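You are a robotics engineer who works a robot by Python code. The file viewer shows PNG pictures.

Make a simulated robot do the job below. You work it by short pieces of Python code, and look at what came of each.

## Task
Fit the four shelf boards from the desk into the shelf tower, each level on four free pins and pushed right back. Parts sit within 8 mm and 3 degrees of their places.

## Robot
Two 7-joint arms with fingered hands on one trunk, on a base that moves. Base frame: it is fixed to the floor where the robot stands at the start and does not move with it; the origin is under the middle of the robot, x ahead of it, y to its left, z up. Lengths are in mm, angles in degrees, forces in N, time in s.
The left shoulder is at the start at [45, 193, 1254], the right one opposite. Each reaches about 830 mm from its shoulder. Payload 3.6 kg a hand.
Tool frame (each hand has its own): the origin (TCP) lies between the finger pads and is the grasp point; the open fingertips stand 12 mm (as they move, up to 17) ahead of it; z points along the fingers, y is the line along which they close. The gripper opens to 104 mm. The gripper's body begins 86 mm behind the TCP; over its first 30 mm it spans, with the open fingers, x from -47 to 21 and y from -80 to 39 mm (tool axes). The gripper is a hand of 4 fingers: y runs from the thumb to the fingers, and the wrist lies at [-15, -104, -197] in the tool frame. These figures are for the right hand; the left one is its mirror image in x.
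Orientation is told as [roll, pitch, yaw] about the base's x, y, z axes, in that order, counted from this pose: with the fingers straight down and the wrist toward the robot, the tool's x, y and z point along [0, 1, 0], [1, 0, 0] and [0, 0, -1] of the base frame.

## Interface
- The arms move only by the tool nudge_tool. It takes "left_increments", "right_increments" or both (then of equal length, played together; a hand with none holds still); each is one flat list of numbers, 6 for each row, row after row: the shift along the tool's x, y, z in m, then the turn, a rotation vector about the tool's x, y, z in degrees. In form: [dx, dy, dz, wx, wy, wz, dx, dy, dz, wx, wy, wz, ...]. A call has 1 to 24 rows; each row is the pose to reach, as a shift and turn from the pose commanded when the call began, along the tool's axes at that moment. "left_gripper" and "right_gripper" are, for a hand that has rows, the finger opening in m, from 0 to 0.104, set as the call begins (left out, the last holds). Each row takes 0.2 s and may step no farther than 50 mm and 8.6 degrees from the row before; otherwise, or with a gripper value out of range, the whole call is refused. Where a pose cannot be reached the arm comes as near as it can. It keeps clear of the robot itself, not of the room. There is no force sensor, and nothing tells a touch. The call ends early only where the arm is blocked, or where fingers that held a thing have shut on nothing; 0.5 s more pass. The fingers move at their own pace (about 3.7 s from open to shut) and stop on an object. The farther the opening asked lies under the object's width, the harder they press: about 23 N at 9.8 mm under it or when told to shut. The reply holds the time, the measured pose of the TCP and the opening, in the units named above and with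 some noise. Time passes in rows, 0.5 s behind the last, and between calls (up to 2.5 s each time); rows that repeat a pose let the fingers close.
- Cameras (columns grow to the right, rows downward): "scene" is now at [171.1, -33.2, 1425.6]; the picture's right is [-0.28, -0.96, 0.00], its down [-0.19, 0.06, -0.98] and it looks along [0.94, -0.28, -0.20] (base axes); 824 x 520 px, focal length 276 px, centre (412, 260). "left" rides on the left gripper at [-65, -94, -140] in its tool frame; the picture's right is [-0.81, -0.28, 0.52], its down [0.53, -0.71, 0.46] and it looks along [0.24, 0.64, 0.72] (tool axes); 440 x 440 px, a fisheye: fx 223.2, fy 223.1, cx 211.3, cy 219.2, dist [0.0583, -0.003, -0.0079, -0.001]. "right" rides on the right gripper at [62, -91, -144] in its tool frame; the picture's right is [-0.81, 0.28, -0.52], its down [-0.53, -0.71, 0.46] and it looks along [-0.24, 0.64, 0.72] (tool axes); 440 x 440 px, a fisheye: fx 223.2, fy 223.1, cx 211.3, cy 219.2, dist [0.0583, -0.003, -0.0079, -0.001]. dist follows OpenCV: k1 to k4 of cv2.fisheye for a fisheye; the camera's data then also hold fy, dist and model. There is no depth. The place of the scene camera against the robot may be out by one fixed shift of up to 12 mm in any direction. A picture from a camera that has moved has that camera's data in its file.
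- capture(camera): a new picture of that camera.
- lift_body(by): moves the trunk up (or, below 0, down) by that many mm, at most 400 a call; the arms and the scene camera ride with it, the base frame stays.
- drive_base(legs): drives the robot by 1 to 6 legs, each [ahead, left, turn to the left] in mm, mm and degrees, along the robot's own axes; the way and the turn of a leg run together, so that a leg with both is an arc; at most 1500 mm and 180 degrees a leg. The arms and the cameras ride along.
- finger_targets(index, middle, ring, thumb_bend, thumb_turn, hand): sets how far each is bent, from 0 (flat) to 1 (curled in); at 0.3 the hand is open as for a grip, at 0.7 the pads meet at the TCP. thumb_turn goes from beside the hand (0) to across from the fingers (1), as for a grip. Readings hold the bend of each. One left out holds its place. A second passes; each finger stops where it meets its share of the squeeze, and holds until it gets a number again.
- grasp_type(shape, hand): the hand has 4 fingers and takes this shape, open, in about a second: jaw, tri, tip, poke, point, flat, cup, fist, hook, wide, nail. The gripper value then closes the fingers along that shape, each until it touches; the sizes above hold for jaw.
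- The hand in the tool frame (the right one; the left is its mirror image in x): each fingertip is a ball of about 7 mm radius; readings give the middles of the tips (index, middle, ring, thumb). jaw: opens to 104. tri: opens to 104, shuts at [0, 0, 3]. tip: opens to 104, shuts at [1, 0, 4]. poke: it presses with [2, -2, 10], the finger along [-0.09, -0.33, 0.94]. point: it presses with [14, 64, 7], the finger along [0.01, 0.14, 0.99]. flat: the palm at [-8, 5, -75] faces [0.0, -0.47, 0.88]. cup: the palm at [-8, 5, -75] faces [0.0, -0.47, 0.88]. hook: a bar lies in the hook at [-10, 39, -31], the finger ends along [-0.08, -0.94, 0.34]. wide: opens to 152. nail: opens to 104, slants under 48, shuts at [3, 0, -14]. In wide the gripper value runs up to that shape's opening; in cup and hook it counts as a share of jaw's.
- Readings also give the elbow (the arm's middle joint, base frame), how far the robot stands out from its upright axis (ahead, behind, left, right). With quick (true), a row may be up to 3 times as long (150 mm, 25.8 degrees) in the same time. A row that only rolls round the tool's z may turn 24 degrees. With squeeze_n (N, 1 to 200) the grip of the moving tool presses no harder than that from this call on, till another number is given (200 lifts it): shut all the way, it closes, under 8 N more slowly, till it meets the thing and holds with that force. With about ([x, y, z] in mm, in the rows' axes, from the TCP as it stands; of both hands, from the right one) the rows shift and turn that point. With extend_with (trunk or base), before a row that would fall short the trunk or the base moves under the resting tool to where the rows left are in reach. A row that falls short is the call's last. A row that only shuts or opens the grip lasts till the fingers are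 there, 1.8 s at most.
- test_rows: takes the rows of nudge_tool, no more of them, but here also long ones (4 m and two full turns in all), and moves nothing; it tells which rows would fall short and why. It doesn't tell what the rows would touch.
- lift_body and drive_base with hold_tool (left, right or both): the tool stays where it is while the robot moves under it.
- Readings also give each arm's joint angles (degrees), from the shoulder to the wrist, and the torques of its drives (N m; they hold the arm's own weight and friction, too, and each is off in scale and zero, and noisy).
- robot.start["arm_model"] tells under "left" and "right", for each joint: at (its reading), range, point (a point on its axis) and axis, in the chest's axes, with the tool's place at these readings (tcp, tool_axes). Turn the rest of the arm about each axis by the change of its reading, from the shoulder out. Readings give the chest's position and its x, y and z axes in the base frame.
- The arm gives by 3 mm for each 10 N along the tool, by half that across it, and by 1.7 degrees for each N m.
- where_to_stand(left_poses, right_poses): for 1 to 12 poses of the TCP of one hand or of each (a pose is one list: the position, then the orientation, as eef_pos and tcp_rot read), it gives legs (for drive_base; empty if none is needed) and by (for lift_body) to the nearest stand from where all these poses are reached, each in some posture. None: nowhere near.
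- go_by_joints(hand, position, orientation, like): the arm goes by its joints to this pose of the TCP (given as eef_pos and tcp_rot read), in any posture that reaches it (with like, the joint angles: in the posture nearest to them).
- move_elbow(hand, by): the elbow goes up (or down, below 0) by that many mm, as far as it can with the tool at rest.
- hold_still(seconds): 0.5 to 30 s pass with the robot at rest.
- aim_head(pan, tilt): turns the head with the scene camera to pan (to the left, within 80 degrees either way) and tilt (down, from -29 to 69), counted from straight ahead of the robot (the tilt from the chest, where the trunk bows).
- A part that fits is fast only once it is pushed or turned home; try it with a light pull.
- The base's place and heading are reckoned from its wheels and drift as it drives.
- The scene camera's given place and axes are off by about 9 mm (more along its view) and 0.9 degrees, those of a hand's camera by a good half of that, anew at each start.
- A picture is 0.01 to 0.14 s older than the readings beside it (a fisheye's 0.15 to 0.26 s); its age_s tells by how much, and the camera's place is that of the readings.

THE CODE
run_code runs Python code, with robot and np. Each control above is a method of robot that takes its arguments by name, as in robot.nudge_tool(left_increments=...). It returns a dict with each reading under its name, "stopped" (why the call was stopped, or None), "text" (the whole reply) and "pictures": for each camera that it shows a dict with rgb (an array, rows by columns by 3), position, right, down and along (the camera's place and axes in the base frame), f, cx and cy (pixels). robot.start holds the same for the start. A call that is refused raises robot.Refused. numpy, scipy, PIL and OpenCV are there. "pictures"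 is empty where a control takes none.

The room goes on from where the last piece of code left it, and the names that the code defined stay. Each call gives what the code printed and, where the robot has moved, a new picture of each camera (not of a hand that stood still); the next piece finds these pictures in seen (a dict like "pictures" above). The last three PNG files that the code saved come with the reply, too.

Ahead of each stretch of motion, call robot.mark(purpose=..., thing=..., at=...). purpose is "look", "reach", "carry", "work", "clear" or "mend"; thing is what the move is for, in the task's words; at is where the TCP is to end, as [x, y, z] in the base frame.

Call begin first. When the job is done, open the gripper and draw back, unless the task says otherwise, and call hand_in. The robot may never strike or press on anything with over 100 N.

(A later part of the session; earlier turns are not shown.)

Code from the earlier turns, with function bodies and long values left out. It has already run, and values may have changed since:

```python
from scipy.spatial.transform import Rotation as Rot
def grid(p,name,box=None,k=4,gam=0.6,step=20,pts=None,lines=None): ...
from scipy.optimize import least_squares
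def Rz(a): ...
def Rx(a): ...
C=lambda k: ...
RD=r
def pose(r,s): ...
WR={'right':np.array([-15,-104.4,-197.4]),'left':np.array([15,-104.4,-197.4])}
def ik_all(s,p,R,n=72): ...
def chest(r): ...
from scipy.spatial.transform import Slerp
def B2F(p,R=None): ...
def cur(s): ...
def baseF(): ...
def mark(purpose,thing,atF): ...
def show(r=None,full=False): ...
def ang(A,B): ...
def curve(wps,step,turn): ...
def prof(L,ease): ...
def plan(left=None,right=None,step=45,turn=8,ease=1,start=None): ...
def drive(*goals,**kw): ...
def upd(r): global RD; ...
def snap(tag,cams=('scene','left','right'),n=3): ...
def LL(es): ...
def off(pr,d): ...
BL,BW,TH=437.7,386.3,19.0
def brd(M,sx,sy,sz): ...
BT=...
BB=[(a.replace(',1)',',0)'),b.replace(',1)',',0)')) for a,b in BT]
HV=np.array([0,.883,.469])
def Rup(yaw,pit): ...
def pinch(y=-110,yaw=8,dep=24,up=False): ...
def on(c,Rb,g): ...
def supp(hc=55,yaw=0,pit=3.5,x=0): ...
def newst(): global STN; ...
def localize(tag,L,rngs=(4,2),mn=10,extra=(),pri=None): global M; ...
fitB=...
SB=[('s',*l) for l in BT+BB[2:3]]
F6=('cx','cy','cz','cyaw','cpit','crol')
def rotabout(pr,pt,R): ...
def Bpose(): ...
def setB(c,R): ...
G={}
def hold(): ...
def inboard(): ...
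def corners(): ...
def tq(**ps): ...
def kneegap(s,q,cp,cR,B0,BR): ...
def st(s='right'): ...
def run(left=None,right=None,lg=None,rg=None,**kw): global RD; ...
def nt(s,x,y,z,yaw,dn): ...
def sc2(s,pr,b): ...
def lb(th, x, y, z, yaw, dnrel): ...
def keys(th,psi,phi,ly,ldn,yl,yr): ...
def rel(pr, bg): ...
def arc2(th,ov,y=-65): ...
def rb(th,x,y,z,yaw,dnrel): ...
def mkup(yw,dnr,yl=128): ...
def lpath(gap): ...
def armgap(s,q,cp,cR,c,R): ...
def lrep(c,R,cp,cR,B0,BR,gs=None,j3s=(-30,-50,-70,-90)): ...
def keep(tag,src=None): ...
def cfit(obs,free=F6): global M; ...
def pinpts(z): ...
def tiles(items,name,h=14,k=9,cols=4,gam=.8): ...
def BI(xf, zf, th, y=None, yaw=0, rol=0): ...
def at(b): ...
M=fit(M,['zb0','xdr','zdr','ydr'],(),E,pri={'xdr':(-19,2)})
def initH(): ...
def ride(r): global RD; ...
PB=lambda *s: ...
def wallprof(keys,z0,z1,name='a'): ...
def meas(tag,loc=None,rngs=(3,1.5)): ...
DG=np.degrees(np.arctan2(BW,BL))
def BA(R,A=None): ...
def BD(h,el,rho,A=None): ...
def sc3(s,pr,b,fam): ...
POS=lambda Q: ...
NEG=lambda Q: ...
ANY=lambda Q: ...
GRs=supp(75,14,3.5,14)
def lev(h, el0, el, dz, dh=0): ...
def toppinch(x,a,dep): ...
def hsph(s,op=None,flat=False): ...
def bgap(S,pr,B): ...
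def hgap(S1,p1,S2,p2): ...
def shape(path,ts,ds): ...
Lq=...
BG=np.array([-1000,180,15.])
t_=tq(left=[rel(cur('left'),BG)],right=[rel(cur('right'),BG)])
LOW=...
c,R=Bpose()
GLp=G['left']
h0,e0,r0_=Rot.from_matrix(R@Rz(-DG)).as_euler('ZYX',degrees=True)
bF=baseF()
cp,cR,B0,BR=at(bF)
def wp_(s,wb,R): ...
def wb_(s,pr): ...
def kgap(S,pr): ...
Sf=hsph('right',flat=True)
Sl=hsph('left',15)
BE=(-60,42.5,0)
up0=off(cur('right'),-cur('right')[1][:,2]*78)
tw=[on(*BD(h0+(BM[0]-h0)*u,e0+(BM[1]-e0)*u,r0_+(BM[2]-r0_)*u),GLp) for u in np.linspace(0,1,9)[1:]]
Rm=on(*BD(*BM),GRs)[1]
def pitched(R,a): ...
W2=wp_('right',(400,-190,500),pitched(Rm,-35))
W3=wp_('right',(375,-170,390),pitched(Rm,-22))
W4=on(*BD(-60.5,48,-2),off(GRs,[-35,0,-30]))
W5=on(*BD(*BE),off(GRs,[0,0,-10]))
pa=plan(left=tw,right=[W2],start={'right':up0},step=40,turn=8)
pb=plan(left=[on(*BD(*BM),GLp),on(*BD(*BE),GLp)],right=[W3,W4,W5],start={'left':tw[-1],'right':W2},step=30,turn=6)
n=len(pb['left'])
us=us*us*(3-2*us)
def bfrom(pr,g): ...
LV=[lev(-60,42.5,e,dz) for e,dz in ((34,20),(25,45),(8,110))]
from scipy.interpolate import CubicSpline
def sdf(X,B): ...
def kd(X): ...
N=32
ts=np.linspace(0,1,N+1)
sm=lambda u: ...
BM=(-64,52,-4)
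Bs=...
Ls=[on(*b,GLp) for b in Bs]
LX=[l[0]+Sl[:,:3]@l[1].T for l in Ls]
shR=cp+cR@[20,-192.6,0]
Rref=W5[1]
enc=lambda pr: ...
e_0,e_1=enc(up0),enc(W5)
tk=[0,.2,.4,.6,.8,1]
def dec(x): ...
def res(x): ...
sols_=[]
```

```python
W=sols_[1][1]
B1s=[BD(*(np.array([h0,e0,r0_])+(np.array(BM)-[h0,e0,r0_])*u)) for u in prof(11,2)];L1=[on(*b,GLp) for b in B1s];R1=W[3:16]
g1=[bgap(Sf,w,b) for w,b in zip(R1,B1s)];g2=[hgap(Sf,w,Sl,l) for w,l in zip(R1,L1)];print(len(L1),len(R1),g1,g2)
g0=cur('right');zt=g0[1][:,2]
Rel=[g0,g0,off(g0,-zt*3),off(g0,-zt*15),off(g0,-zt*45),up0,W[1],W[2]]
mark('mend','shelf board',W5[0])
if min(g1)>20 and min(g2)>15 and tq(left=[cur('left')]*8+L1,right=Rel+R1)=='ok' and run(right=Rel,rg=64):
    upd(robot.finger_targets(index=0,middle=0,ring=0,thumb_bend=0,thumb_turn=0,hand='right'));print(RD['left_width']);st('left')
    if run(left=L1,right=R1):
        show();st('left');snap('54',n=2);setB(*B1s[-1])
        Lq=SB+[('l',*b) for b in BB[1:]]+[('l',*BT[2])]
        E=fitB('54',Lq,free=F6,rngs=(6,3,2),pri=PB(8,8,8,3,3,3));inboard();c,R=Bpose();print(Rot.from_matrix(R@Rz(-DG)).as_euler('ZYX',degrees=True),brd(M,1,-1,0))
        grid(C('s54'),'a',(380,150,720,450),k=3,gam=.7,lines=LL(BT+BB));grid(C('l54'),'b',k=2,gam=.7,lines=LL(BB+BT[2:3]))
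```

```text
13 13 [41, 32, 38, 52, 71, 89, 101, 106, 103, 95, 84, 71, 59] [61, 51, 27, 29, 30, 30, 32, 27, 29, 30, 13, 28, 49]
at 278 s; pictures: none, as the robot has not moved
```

```python
R1=shape(W[3:16],[.3,.8],[[0,-14,8],[-3,-22,8]])
g1=[bgap(Sf,w,b) for w,b in zip(R1,B1s)];g2=[hgap(Sf,w,Sl,l) for w,l in zip(R1,L1)];print(g1,g2)
def steps(s,p): 
    p=[cur(s)]+p;return max(np.linalg.norm(a[0]-b[0]) for a,b in zip(p,p[1:])).round(1),round(max(ang(a[1],b[1]) for a,b in zip(p,p[1:])),2)
a,b=steps('right',Rel+R1),steps('left',L1);print(a,b)
if min(g1)>20 and min(g2)>22 and max(a[0],b[0])<50 and max(a[1],b[1])<8.6 and tq(left=[cur('left')]*8+L1,right=Rel+R1)=='ok' and run(right=Rel,rg=64):
    upd(robot.finger_targets(index=0,middle=0,ring=0,thumb_bend=0,thumb_turn=0,hand='right'));print(RD['left_width']);st('left')
    if run(left=L1,right=R1):
        show();st('left');snap('54',n=2);setB(*B1s[-1])
        Lq=SB+[('l',*b) for b in BB[1:]]+[('l',*BT[2])]
        E=fitB('54',Lq,free=F6,rngs=(6,3,2),pri=PB(8,8,8,3,3,3));inboard();c,R=Bpose();print(Rot.from_matrix(R@Rz(-DG)).as_euler('ZYX',degrees=True),brd(M,1,-1,0))
        grid(C('s54'),'a',(380,150,720,450),k=3,gam=.7,lines=LL(BT+BB));grid(C('l54'),'b',k=2,gam=.7,lines=LL(BB+BT[2:3]))
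```

```text
[41, 31, 40, 52, 71, 91, 105, 110, 108, 99, 86, 72, 59] [61, 51, 33, 37, 37, 38, 44, 47, 50, 51, 32, 34, 49]
(np.float64(45.3), np.float64(8.41)) (np.float64(7.4), np.float64(5.4))
14.0
t 282.9 err [ 0.1  1.9 -1.6] [0.2 0.1 0.1] tau [ 2.1 -3.5  1.1  1.6  0.4 -0.  -0.1] F [ 4.5 -5.8  3.2] tips [[-21.1, 157.9, 414.3], [-15.9, 160.4, 431.7], [-12.9, 162.7, 446.8], [-4.8, 183.4, 412.4]] [0.66, 0.66, 0.66, 0.63, 1.0]
t 286.1 stopped None base [-1002.7   179.5    14.9] chest [-856.  218.  790.] bow 47.6 travel [0.0, 536.0] out [607.0, 289.0, 263.0, 522.0]
  left [-402.1  175.   411.3] err [ 0.8  1.3 -4.5] [0.2 0.3 0.1] w 13.2 bend [0.67, 0.67, 0.67, 0.63, 1.0] elbow [-835.  426.  467.] 
      q [55.1, 4.6, -49.4, 96.6, -23.2, -18.3, 0.3] tq [11.28, -6.99, 1.27, 10.51, -0.13, 2.49, 0.07]
  right [-560.5   49.9  362.7] err [-1.  -0.8  0.5] [-0.1 -0.   0. ] w 169.2 bend [0.0, 0.0, 0.0, 0.0, 0.04] elbow [-709. -203.  592.] 
      q [46.7, 56.2, -26.9, 130.2, 55.6, -84.6, -58.7] tq [5.21, 7.3, 4.91, 4.2, 0.42, 0.14, -0.07]
  ! left joints allow a turn about the tool's z of [150.0, 0.0]
  ! right joints allow a turn about the tool's z of [110.0, -90.0]
t 286.1 err [ 0.8  1.3 -4.5] [0.2 0.3 0.1] tau [ 3.2 -3.6 -0.7  3.5  0.   1.7  0. ] F [ 2.1 -4.8  5.8] tips [[53.4, 200.0, 413.3], [61.7, 212.6, 422.7], [67.2, 223.9, 432.0], [44.8, 224.6, 399.0]] [0.67, 0.67, 0.67, 0.63, 1.0]
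cx=-339.85±0.81; cy=54.06±0.65; cz=223.94±0.67; cyaw=-7.11±0.26; cpit=37.08±0.23; crol=37.80±0.22 rms 0.46
s54 brd(M,1,1,1) | brd(M,-1,1,1) 30 0.63 0.15
s54 brd(M,1,-1,1) | brd(M,-1,-1,1) 11 0.38 0.48
left [[-170.3, 145.2, 24.8], [-171.4, 163.0, 24.9], [-174.4, 178.3, 24.9], [-172.2, 151.2, -4.2]]
right [[-300.9, -14.8, -87.0], [-283.3, 1.3, -95.3], [-273.0, 18.9, -84.8], [-385.4, -79.6, 64.1]]
hn [[-6.9, 43.0, 65.4], [10.9, 42.8, 65.1], [26.4, 41.6, 63.2], [-1.0, 17.3, 79.0]] cam [-320.    82.8  -71.8] wrist [-377.5  158.3  -80.8]
[-63.044  50.859  -2.942] [-256.331 -110.178   -2.454]
at 286 s; pictures: scene, right, left, a.png, b.png
```

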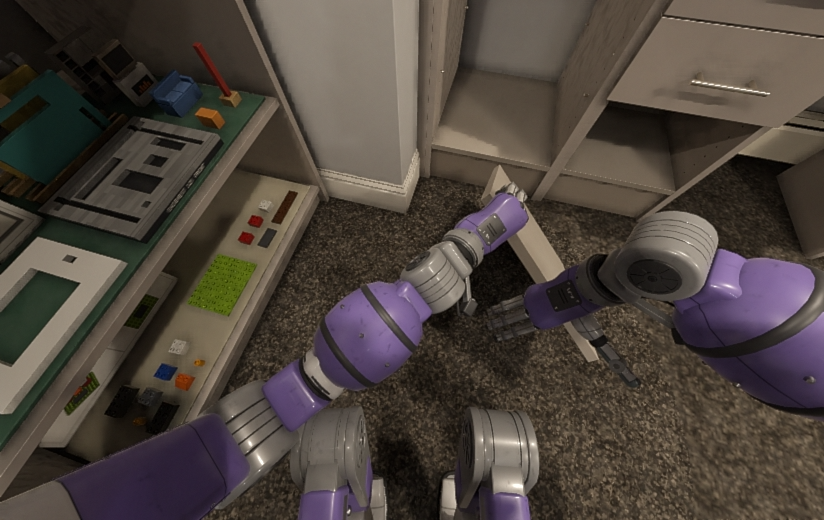

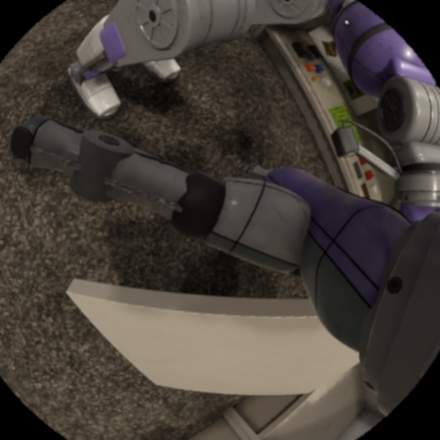

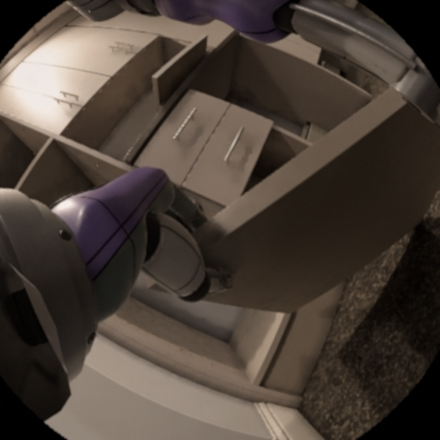

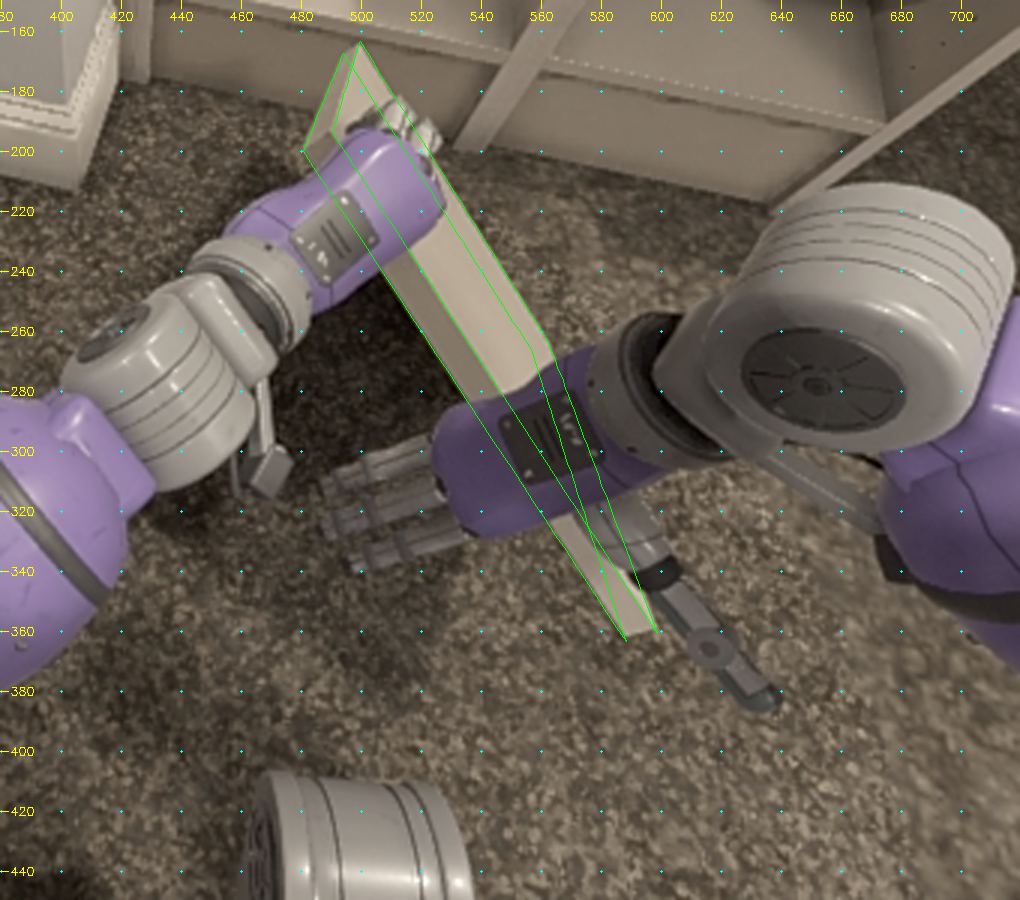

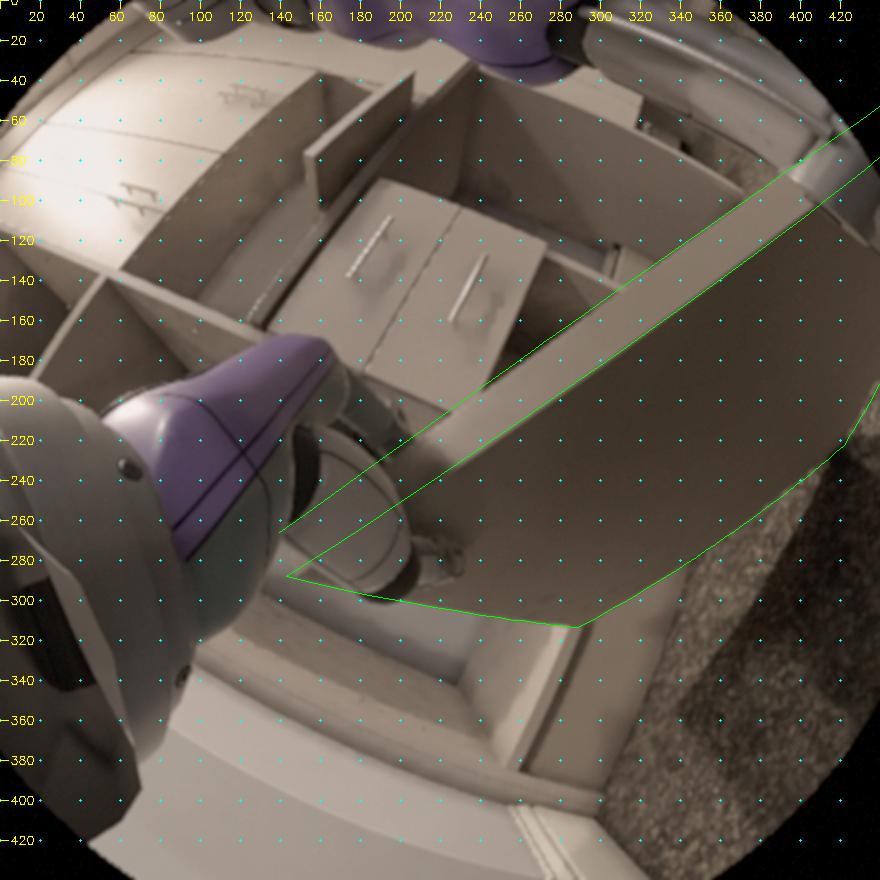

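```python
c,R=Bpose();AF=c+R@[BL/2,-BW/2,0];hold();GLp=G['left'];Bc=Rot.from_matrix(R@Rz(-DG)).as_euler('ZYX',degrees=True)
GRs=supp(70,14,4,15);BE=(-60,43,0)
W5n=on(*BD(*BE),off(GRs,[0,0,-11]));R2=W[16:];n=len(R2);dR=Rot.from_matrix(W5n[1]@W5[1].T).as_rotvec()
R2=[(w[0]+(W5n[0]-W5[0])*u,Rot.from_rotvec(dR*u).as_matrix()@w[1]) for w,u in zip(R2,np.arange(1,n+1)/n)]
f_,_=curve(R2[-2:],5,5);R2=R2[:-1]+[f_(.67),f_(1)]
B2s=[BD(*(Bc+(np.array(BE)-Bc)*sm((t-.68)/.32))) for t in list(ts[16:])+[1]];L2=[on(*b,GLp) for b in B2s]
g1=[bgap(Sf,w,b) for w,b in zip(R2,B2s)];g2=[hgap(Sf,w,Sl,l) for w,l in zip(R2,L2)];print(g1,g2,steps('right',R2),sc3('right',R2[-1],bF,NEG))
LV=[lev(-60,43,e,dz) for e,dz in ((34,20),(25,45),(8,110),(0,150))]
t1=tq(left=L2,right=R2);print(t1,tq(left=L2+[on(*b,GLp) for b in LV],right=R2+[on(*b,GRs) for b in LV]))
if min(g1[:-4])>20 and min(g2)>20 and t1=='ok' and run(left=L2,right=R2):
    show();st('left');st();snap('55',n=2);setB(*B2s[-1])
    Lq=SB+[('l',*b) for b in BB]+[('l',*BT[2])]
    E=fitB('55',Lq,free=F6,rngs=(5,3,2),pri=PB(8,8,8,3,3,3));inboard();c,R=Bpose();print(Rot.from_matrix(R@Rz(-DG)).as_euler('ZYX',degrees=True),brd(M,1,-1,0))
    grid(C('s55'),'a',(380,150,720,450),k=3,gam=.7,lines=LL(BT+BB))
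```

```text
hold {'left': array([-177.4,  152.9,   16.1]), 'right': array([-256.9,  -37. ,    2.2])} [-145.2   15.9  -88. ] [-26.8   7.2  56.3]
[50, 44, 34, 30, 33, 28, 29, 31, 33, 31, 28, 26, 25, 22, 19, 13, 11, 9] [67, 66, 70, 63, 47, 36, 31, 31, 35, 39, 44, 49, 53, 59, 65, 72, 78, 81] (np.float64(26.1), np.float64(6.9)) (13, array([ 65,  10, -72,  33, -72, -79,   1]))
ok ok
t 290.9 stopped None base [-1002.7   179.5    14.9] chest [-856.  218.  790.] bow 47.6 travel [0.0, 536.0] out [649.0, 289.0, 327.0, 311.0]
  left [-444.2  210.8  367.5] err [ 1.4 -1.3 -0.6] [ 0.   0.1 -0.2] w 11.8 bend [0.67, 0.67, 0.68, 0.63, 1.0] elbow [-864.  480.  470.] 
      q [53.2, 16.0, -56.5, 92.9, -101.9, -16.7, 87.8] tq [11.66, -5.0, 4.55, 13.49, -1.04, -1.72, -0.02]
  right [-384.    58.5  256.5] err [0.8 0.3 2.2] [-0.  -0.3  0.2] w 169.4 bend [0.0, 0.0, 0.0, 0.0, 0.04] elbow [-701.   33.  474.] 
      q [60.7, 8.6, -55.2, 34.4, -87.7, -74.1, 0.0] tq [7.19, 1.19, 1.44, 2.37, -0.32, -0.78, -0.01]
  ! left joints allow a turn about the tool's z of [10.0, 0.0]
  ! right joints allow a turn about the tool's z of [20.0, -30.0]
t 290.9 err [ 1.4 -1.3 -0.6] [ 0.   0.1 -0.2] tau [ 4.7 -4.2  1.9  6.7 -0.8 -1.3 -0. ] F [-0.2  0.  13.1] tips [[14.7, 238.6, 370.3], [20.8, 252.5, 380.0], [24.8, 266.0, 388.3], [6.4, 260.7, 352.8]] [0.67, 0.67, 0.68, 0.63, 1.0]
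t 290.9 err [0.8 0.3 2.2] [-0.  -0.3  0.2] tau [ 0.1  0.6 -0.1 -0.6  0.1 -0.3  0.1] F [-0.7 -0.9  0.9] tips [[111.7, 125.4, 173.4], [127.1, 142.1, 184.5], [122.6, 159.0, 199.5], [-56.9, 50.0, 179.6]] [0.0, 0.0, 0.0, 0.0, 0.04]
cx=-399.20±1.60; cy=84.47±0.64; cz=239.44±2.13; cyaw=-7.66±0.25; cpit=32.66±0.21; crol=30.62±0.23 rms 0.73
left [[-116.2, 133.2, 15.3], [-118.6, 151.1, 16.2], [-122.1, 167.0, 15.7], [-117.2, 139.6, -13.4]]
right [[89.0, 2.0, -26.1], [92.9, 26.7, -22.4], [78.3, 44.5, -23.1], [-41.1, -128.9, -36.9]]
hn [[-7.1, 43.5, 66.8], [10.9, 42.8, 65.1], [26.9, 40.4, 63.1], [-1.9, 17.7, 79.7]] cam [-262.9   76.3  -90.7] wrist [-319.2  152.7  -99.6]
[-59.386  43.503  -2.81 ] [-291.375  -97.742   38.5  ]
at 291 s; pictures: scene, right, left, a.png
```

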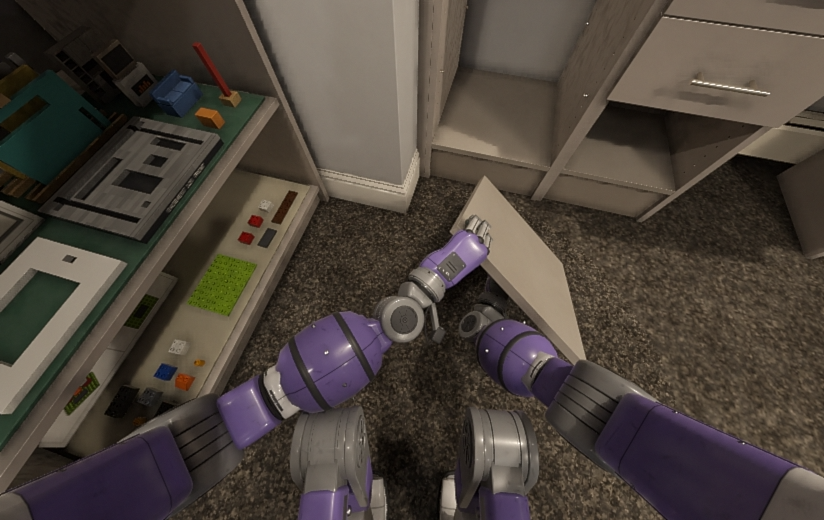

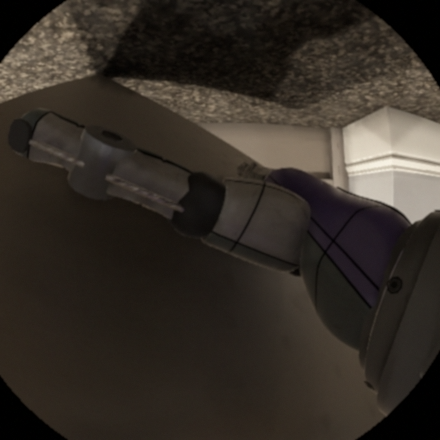

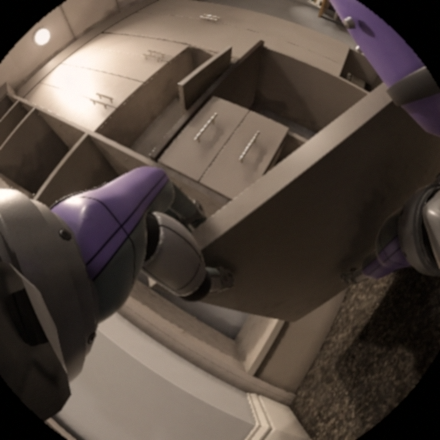

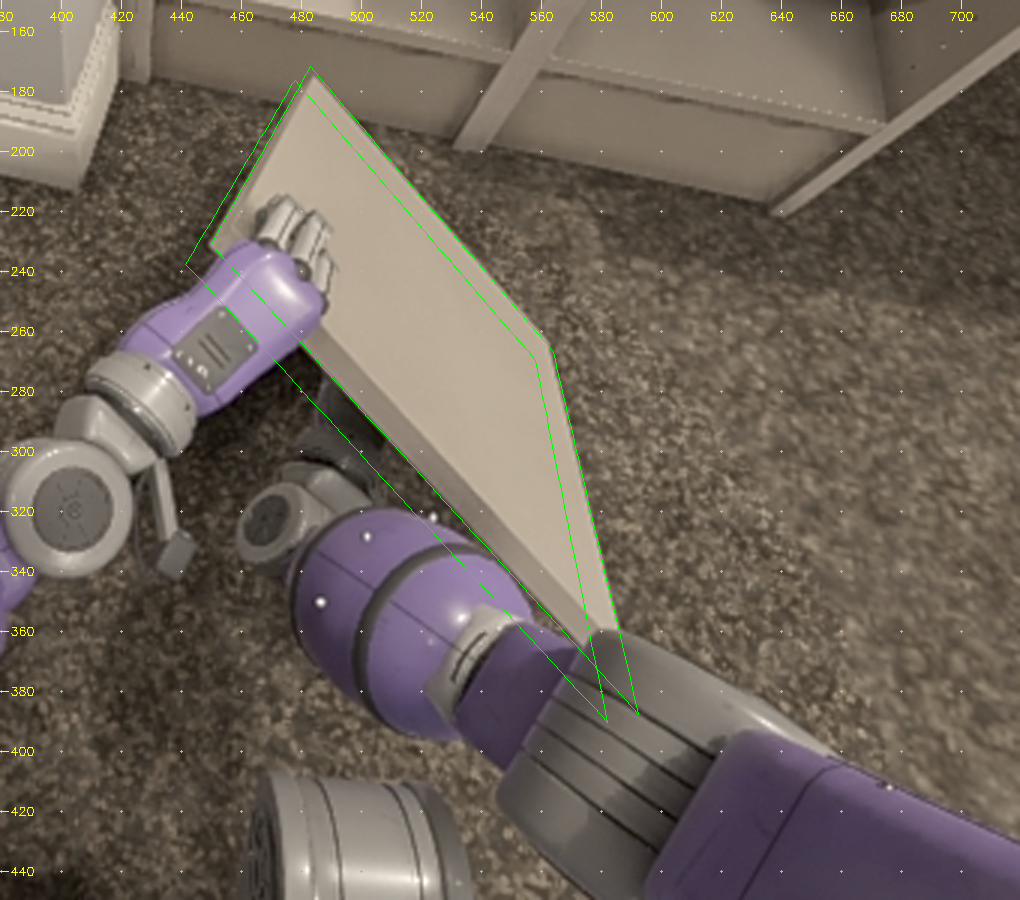

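```python
setB(*BD(-60,44,0))
cfit([('s55',(1,1,1),(484.5,175)),('s55',(1,-1,1),(563,265)),('s55',(-1,1,0),(450,230)),('l55',(1,1,0),(290,321)),('r55',(1,-1,0),(105,73))])
E=fitB('55',Lq,free=F6,rngs=(2.5,1.5),pri=PB(3,3,3,1,1,1));inboard();c,R=Bpose();print(Rot.from_matrix(R@Rz(-DG)).as_euler('ZYX',degrees=True),brd(M,1,-1,0))
grid(C('s55'),'a',(380,150,720,450),k=3,gam=.7,lines=LL(BT+BB));grid(C('l55'),'b',k=2,gam=.7,lines=LL(BB+BT[2:3]))
print(armgap('right',np.array(RD['right_joint angles']),*B2F(*chest(RD)),c,R))
```

```text
cx=-369.54±4.78; cy=75.73±1.04; cz=210.81±4.48; cyaw=-7.33±0.28; cpit=33.94±0.53; crol=30.85±0.35 rms 2.29
cx=-365.55±1.42; cy=74.36±0.51; cz=203.89±1.52; cyaw=-7.73±0.20; cpit=33.78±0.19; crol=29.96±0.17 rms 0.31
left [[-166.4, 141.7, 21.0], [-169.1, 159.5, 22.1], [-172.7, 175.4, 21.7], [-167.0, 148.3, -7.6]]
right [[40.8, 13.1, -18.5], [44.4, 37.8, -14.5], [29.6, 55.4, -15.2], [-87.7, -119.0, -32.8]]
hn [[-7.1, 43.5, 66.8], [10.9, 42.8, 65.1], [26.9, 40.4, 63.1], [-1.9, 17.7, 79.7]] cam [-310.8   84.4  -88. ] wrist [-367.7  160.3  -97. ]
[-60.252  43.746  -4.501] [-260.921 -108.714    2.052]
25
at 291 s; pictures: a.png, b.png
```

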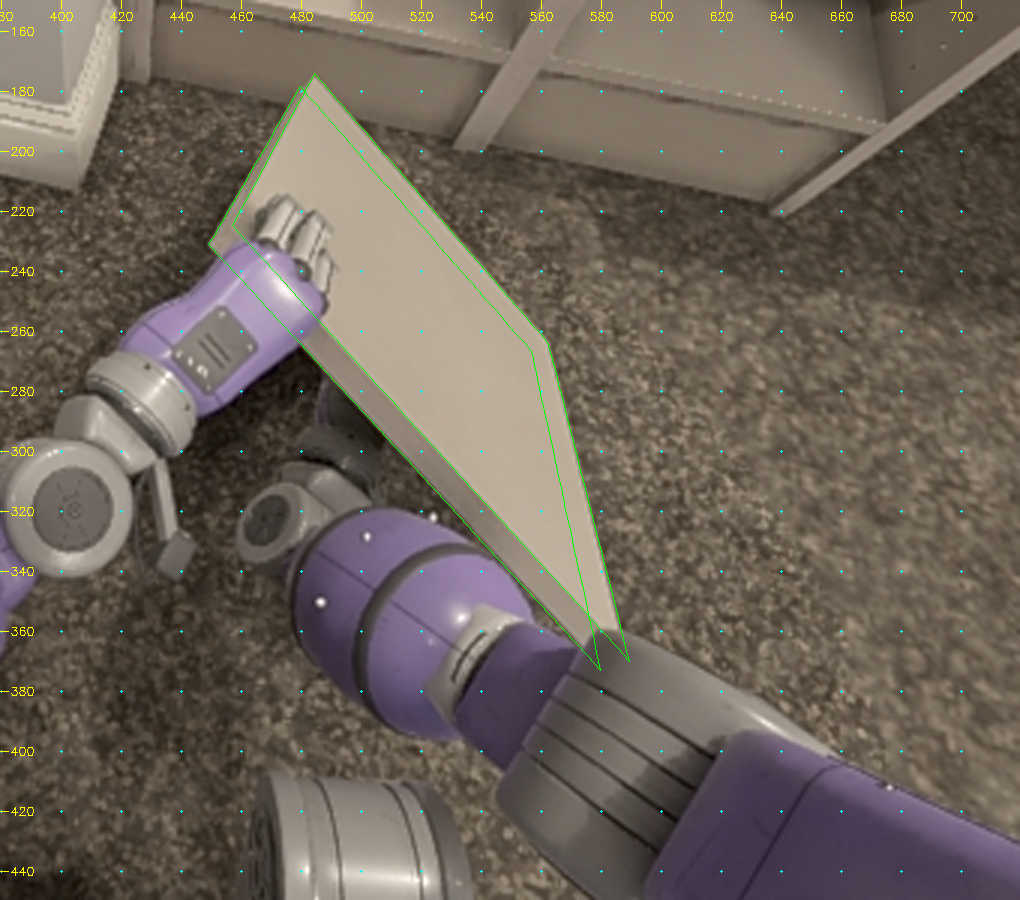

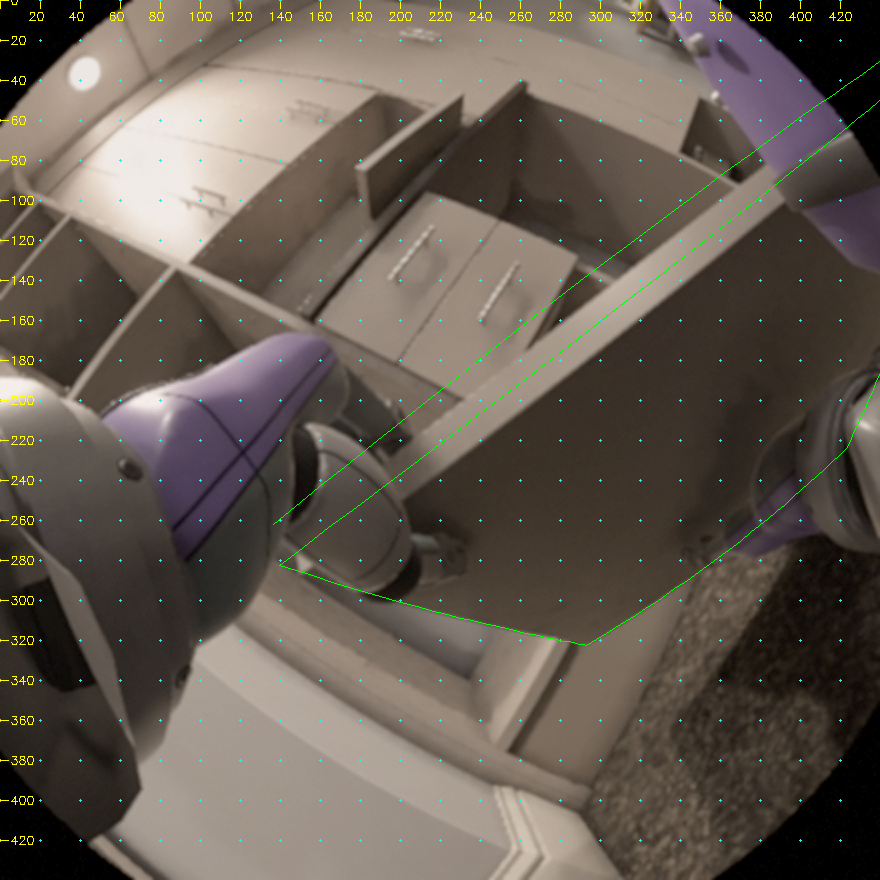

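```python
c,R=Bpose();setB(c+R@[7,0,-1],R)
E=fitB('55',Lq,free=F6,rngs=(2.5,1.5),pri=PB(2,2,2,1,1,1));inboard();c,R=Bpose();AF=c+R@[BL/2,-BW/2,0];Bc=Rot.from_matrix(R@Rz(-DG)).as_euler('ZYX',degrees=True);print(Bc,AF)
hold();G0=dict(G)
GRl=off(supp(71,14,8.5,15),[0,0,17]);GRm=supp(71,14,4,15)
pm,Rm_=B2F(*pose(RD,'left'));GLl=(R.T@(pm-c)+[-3,2.5,1],pinch(148,3,43)[1]);print(GLl[0],G0['left'][0],np.degrees(Rot.from_matrix(GLl[1]@G0['left'][1].T).as_rotvec()))
def rrep(B,b,j3s=(-40,-55,-70,-85)):
    c1,R1,Bn,D=at(b);w=on(*B,GRm);Q=ik_all('right',R1.T@(w[0]-c1),R1.T@w[1])
    if len(Q)==0: return None
    Q=Q[(Q[:,5]<0)&(Q[:,1]>-20)&(Q[:,0]>-60)];qs=[Q[np.argmin(abs(Q[:,2]-j))] for j in j3s]
    return qs[1].round().astype(int).tolist(),[armgap('right',q,c1,R1,*B) for q in qs],[kneegap('right',q,c1,R1,Bn,D) for q in qs]
wR=GRm[0]+GRm[1]@WR['right'];pw0=c+R@wR;print(pw0)
def BW_(pw,R): return np.array(pw,float)-R@wR,R
endB=BI(-125,415,3,y=190)
LV=[(c,R),BW_(pw0+[3,0,14],BD(-59,36,-1.5)[1]),BW_(pw0+[12,4,48],BD(-55,24,0)[1]),BW_(pw0+[26,12,92],BD(-48,11,0)[1]),endB]
for B in LV: print(wb_('right',on(*B,GRm)),wb_('left',on(*B,GLl)),rrep(B,bF),sc3('left',on(*B,GLl),bF,NEG),kgap(Sl,on(*B,GLl)),max((B[0]+B[1]@[BL/2,y,0])[0] for y in (-193,193)).round())
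print(tq(left=[on(*B,GLl) for B in LV],right=[on(*B,GRl) for B in LV]))
```

```text
cx=-360.89±0.45; cy=72.86±0.39; cz=198.37±0.32; cyaw=-8.01±0.16; cpit=33.46±0.11; crol=29.69±0.11 rms 0.32
left [[-173.5, 143.2, 23.6], [-176.1, 161.0, 24.8], [-179.8, 176.9, 24.4], [-174.3, 149.9, -5.0]]
right [[33.5, 14.9, -17.4], [37.2, 39.6, -13.4], [22.4, 57.2, -14.0], [-94.9, -117.3, -31.2]]
hn [[-7.1, 43.5, 66.8], [10.9, 42.8, 65.1], [26.9, 40.4, 63.1], [-1.9, 17.7, 79.7]] cam [-318.5   86.   -84.4] wrist [-375.6  161.9  -92.9]
[-60.282  43.381  -4.34 ] [-255.723 -111.386   -2.12 ]
hold {'left': array([-179.8,  151.5,   11.1]), 'right': array([-48.9,   1.7,  39. ])} [-140.5   17.2  -90.1] [-26.8   7.2  56.3]
[-181.148  153.207   12.902] [-179.772  151.506   11.072] [-3.009  0.253  0.046]
[-585.896  124.638  250.303]
[ 389. -160.  250.] [372.  23. 406.] ([59, 16, -57, 48, -83, -70, -8], [20, 15, 10, 7], [19, 32, 45, 53]) (25, array([ 72,  22, -83,  93, -81, -40,  88])) 84 -105.0
[ 392. -161.  264.] [366.  39. 397.] ([58, 19, -57, 55, -85, -75, -15], [14, 9, 3, -1], [21, 37, 51, 59]) (25, array([ 72,  25, -84,  93, -94, -44, 101])) 74 -94.0
[ 401. -159.  298.] [354.  60. 387.] ([57, 23, -56, 67, -92, -77, -28], [13, 3, -8, -14], [29, 48, 61, 70]) (25, array([  82,   27, -101,   94,  -93,  -68,  111])) 60 -86.0
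[ 417. -155.  342.] [337.  70. 379.] ([57, 27, -54, 78, -101, -72, -41], [19, 3, -14, -24], [41, 61, 78, 89]) (21, array([  80,   28, -102,   95,  -97,  -83,  116])) 42 -90.0
[ 417. -125.  356.] [310.  92. 355.] ([57, 24, -54, 81, -111, -66, -47], [24, 10, -9, -27], [27, 52, 70, 87]) (8, array([  77,   30, -104,   93, -100,  -98,  122])) 15 -125.0
ok
at 291 s; pictures: scene
```

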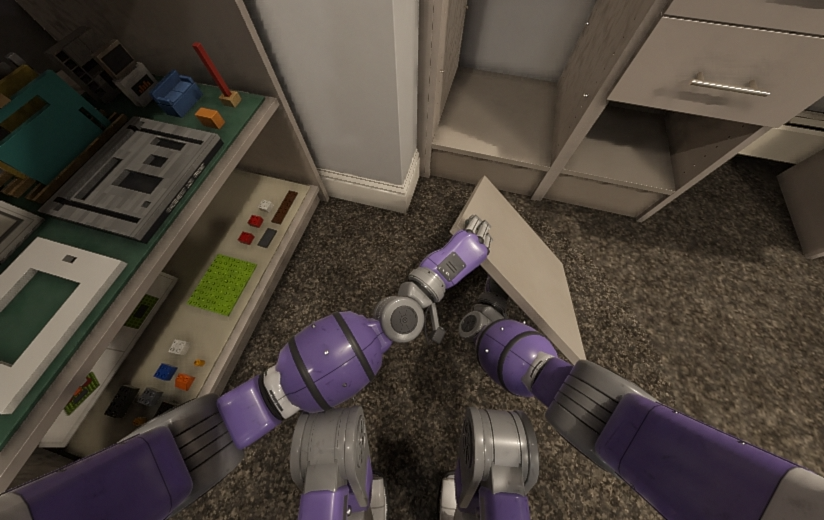

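```python
GRl=off(supp(77,14,10,15),[0,0,17]);GRm=supp(77,14,5.5,15);wR=GRm[0]+GRm[1]@WR['right'];pw0=c+R@wR;print(wR,pw0)
endB=BI(-105,470,3,y=190)
LV=[(c,R),BW_(pw0+[3,0,20],BD(-58,36,-1.5)[1]),BW_(pw0+[16,6,72],BD(-51,24,0)[1]),BW_(pw0+[34,20,135],BD(-43,11,0)[1]),endB]
for B in LV: print(wb_('right',on(*B,GRm)),wb_('left',on(*B,GLl)),rrep(B,bF),sc3('left',on(*B,GLl),bF,NEG),kgap(Sl,on(*B,GLl)),max((B[0]+B[1]@[BL/2,y,0])[0] for y in (-193,193)).round(),(B[0]+B[1]@[BL/2,-193,0]).round())
f,L=curve(LV,24,3.6);bs=[f(0),f(0.003)]+[f(t) for t in prof(L,2)]
fr,_=curve([G0['right'],GRl],5,5);fl,_=curve([G0['left'],GLl],5,5)
ur=[.3,.65,.9]+[1]*(len(bs)-3)
pl={'right':[on(*b,fr(u)) for b,u in zip(bs,ur)],'left':[on(*b,fl(u)) for b,u in zip(bs,ur)]}
print(len(bs),tq(**pl),steps('left',pl['left']),steps('right',pl['right']))
```

```text
[-224.127  -24.963  -89.096] [-591.927  128.051  247.06 ]
[ 384. -155.  247.] [372.  23. 406.] ([58, 15, -57, 47, -83, -72, -8], [26, 21, 17, 14], [14, 26, 39, 47]) (25, array([ 72,  22, -83,  93, -81, -40,  88])) 84 -105.0 [-256. -111.   -2.]
[ 387. -156.  267.] [363.  39. 404.] ([57, 19, -56, 57, -86, -76, -16], [22, 16, 8, 3], [16, 32, 47, 54]) (25, array([ 72,  25, -84,  95, -91, -45,  98])) 71 -95.0 [-229. -129.   75.]
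[ 401. -154.  319.] [343.  59. 413.] ([56, 25, -55, 74, -94, -75, -31], [25, 13, -1, -9], [28, 46, 62, 72]) (25, array([  83,   29, -102,  102,  -88,  -71,  103])) 54 -90.0 [-168. -104.  220.]
[ 422. -145.  382.] [327.  71. 425.] ([57, 29, -53, 88, -101, -66, -45], [34, 20, -1, -20], [47, 69, 88, 106]) (21, array([  83,   32, -103,  107,  -93,  -86,  106])) 41 -99.0 [-113.  -38.  385.]
[ 432. -130.  404.] [329.  87. 410.] ([62, 30, -58, 91, -102, -66, -55], [37, 19, 5, -16], [50, 83, 97, 116]) (20, array([  83,   34, -104,  104,  -96,  -94,  115])) 39 -105.0 [-105.   -3.  470.]
18 ok (np.float64(16.1), np.float64(3.52)) (np.float64(23.6), np.float64(3.52))
at 291 s; pictures: scene
```

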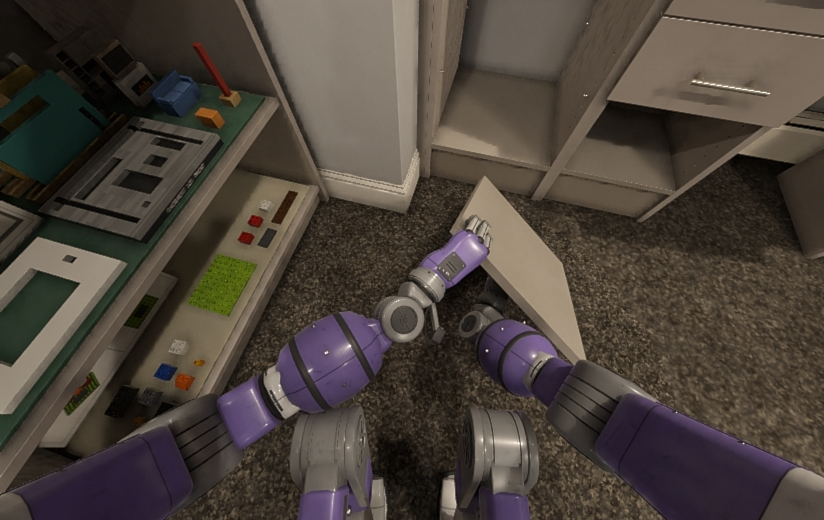

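```python
GRl=rotabout(GRl,np.array([25,35,0.]),Rx(-2.5));fr,_=curve([G0['right'],GRl],5,5)
pl={'right':[on(*b,fr(u)) for b,u in zip(bs,ur)],'left':[on(*b,fl(u)) for b,u in zip(bs,ur)]}
mark('mend','shelf board',pl['left'][-1][0])
if tq(**pl)=='ok':
    run(**pl);show();st();st('left')
```

```text
t 295.1 stopped None base [-1002.7   179.5    14.9] chest [-857.  216.  787.] bow 47.6 travel [0.0, 536.0] out [706.0, 289.0, 397.0, 413.0]
  left [-501.8  341.2  505. ] err [ 2.  -2.   1.2] [ 0.3  0.1 -0.2] w 12.9 bend [0.66, 0.65, 0.66, 0.63, 1.0] elbow [-905.  539.  492.] 
      q [48.9, 29.8, -60.1, 105.1, -120.6, -63.5, 124.6] tq [5.62, 2.56, 2.92, 6.2, -0.51, -0.85, 0.04]
  right [-376.7  194.3  548.2] err [ 0.5  0.3 -1.3] [0.1 2.5 0.3] w 171.6 bend [0.0, 0.0, 0.0, 0.0, 0.07] elbow [-676.  -81.  508.] 
      q [62.7, 31.9, -59.0, 93.0, -101.7, -66.4, -56.5] tq [19.35, 2.13, 11.13, 10.84, -4.49, -3.23, -0.65]
  ! left joints allow a turn about the tool's z of [140.0, 0.0]
  ! right joints allow a turn about the tool's z of [120.0, -90.0]
t 295.1 err [ 0.5  0.3 -1.3] [0.1 2.5 0.3] tau [11.4 -0.6  7.   5.8 -3.9 -3.1 -0.5] F [ 3.  -0.9 19.9] tips [[155.1, 236.6, 481.5], [164.9, 252.2, 480.5], [151.1, 271.7, 480.7], [17.2, 111.4, 489.8]] [0.0, 0.0, 0.0, 0.0, 0.07]
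t 295.1 err [ 2.  -2.   1.2] [ 0.3  0.1 -0.2] tau [ 0.2 -0.1 -0.1 -0.1  0.1 -0.4  0. ] F [-1.3  1.5  0.1] tips [[-34.3, 380.1, 518.0], [-33.7, 396.1, 517.8], [-36.6, 413.2, 518.2], [-38.2, 384.2, 489.6]] [0.66, 0.65, 0.66, 0.63, 1.0]
at 295 s; pictures: scene, right, left
```

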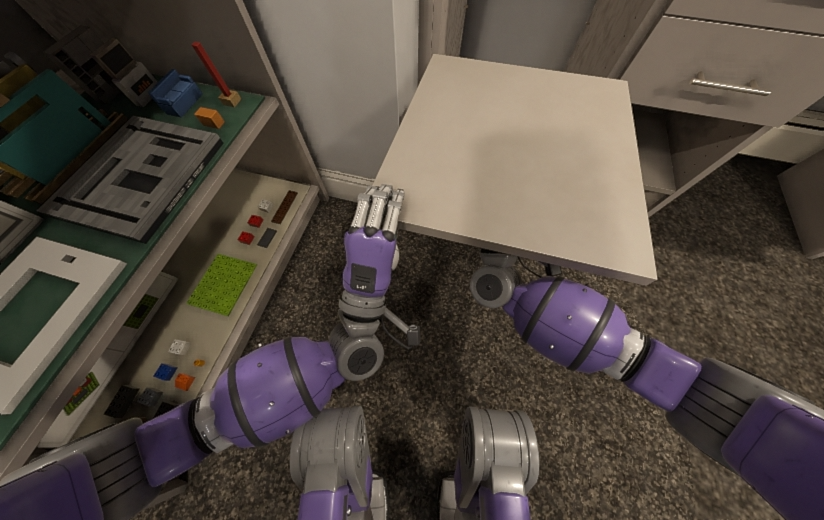

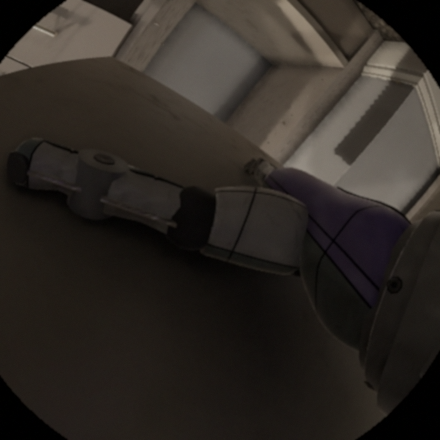

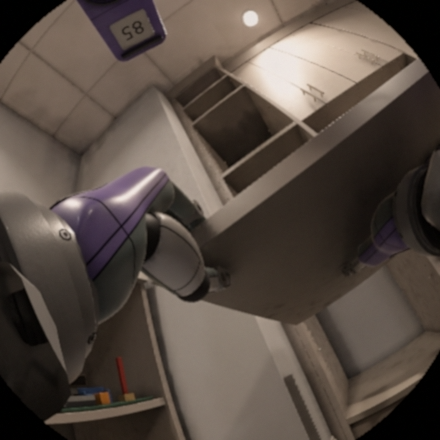

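```python
mark('look','shelf tower',cur('left')[0]);upd(robot.aim_head(pan=-15,tilt=47))
newst();snap('56');setB(*endB)
LOW=[('s','0,0,520','0,0,740'),('s','0,W,520','0,W,740'),('s','D,0,330','D,0,700'),('s','D,W,330','D,W,700'),('s','xdr,-120,zdr','xdr,-400,zdr'),('s','xdr,ydr,480','xdr,ydr,700')]
E=localize('56',LOW,rngs=(3,2,1.5))
E=fitB('56',SB[:4],free=F6,rngs=(3,2,1.5),pri=PB(5,5,5,1.5,1.5,1.5));inboard();corners();show()
grid(C('s56'),'a',(280,0,660,380),k=3,gam=.7,lines=LL(BT+[l[1:] for l in LOW]),pts=np.r_[pinpts(366),pinpts(624)]);wallprof(['s56'],520,720,'b')
```

```text
yaw11=-8.57±0.11; ox11=431.17±1.04; oy11=-94.55±0.54 rms 0.36
cx=-321.82±0.64; cy=189.22±0.60; cz=487.20±0.66; cyaw=-0.26±0.17; cpit=2.83±0.15; crol=-0.92±0.34 rms 0.16
left [[-175.9, 144.9, 24.7], [-176.4, 160.9, 24.7], [-180.5, 177.8, 25.2], [-178.0, 149.8, -4.6]]
right [[23.8, 13.7, -3.8], [32.6, 29.9, -4.1], [17.1, 49.4, -3.0], [-103.9, -119.9, -5.1]]
hn [[-5.7, 44.5, 66.1], [10.3, 44.4, 66.6], [27.4, 43.0, 63.8], [-1.4, 17.7, 78.3]] cam [-321.1   81.7  -81.5] wrist [-378.9  156.8  -91.9]
gaps rear L/R 8.3 -4.9 front L/R 6.3 -2.9 | rear X [-102.5 -104. ] front X [-539.7 -541.1] | bottom z RL,RR,FL,FR [473.3 479.5 494.9 501.1]
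t 296.3 stopped None base [-1002.2   179.3    14.9] chest [-856.  216.  787.] bow 47.6 travel [0.0, 536.0] out [707.0, 289.0, 397.0, 413.0]
  left [-501.   340.9  505.2] err [ 2.3 -2.1  1.4] [ 0.4  0.1 -0. ] w 13.0 bend [0.66, 0.66, 0.66, 0.63, 1.0] elbow [-906.  542.  490.] 
      q [49.0, 29.7, -60.1, 105.1, -120.7, -63.4, 124.6] tq [4.82, 3.04, 2.94, 6.55, -0.39, -0.85, 0.0]
  right [-376.8  192.5  548.6] err [-0.1 -1.3 -0.9] [0.1 2.4 0.2] w 171.6 bend [0.0, 0.0, 0.0, 0.0, 0.07] elbow [-676.  -81.  508.] 
      q [62.7, 31.9, -59.0, 93.0, -101.8, -66.4, -56.5] tq [18.84, 2.84, 11.1, 10.82, -4.31, -3.31, -0.63]
at 296 s; pictures: scene, a.png, b.png
```

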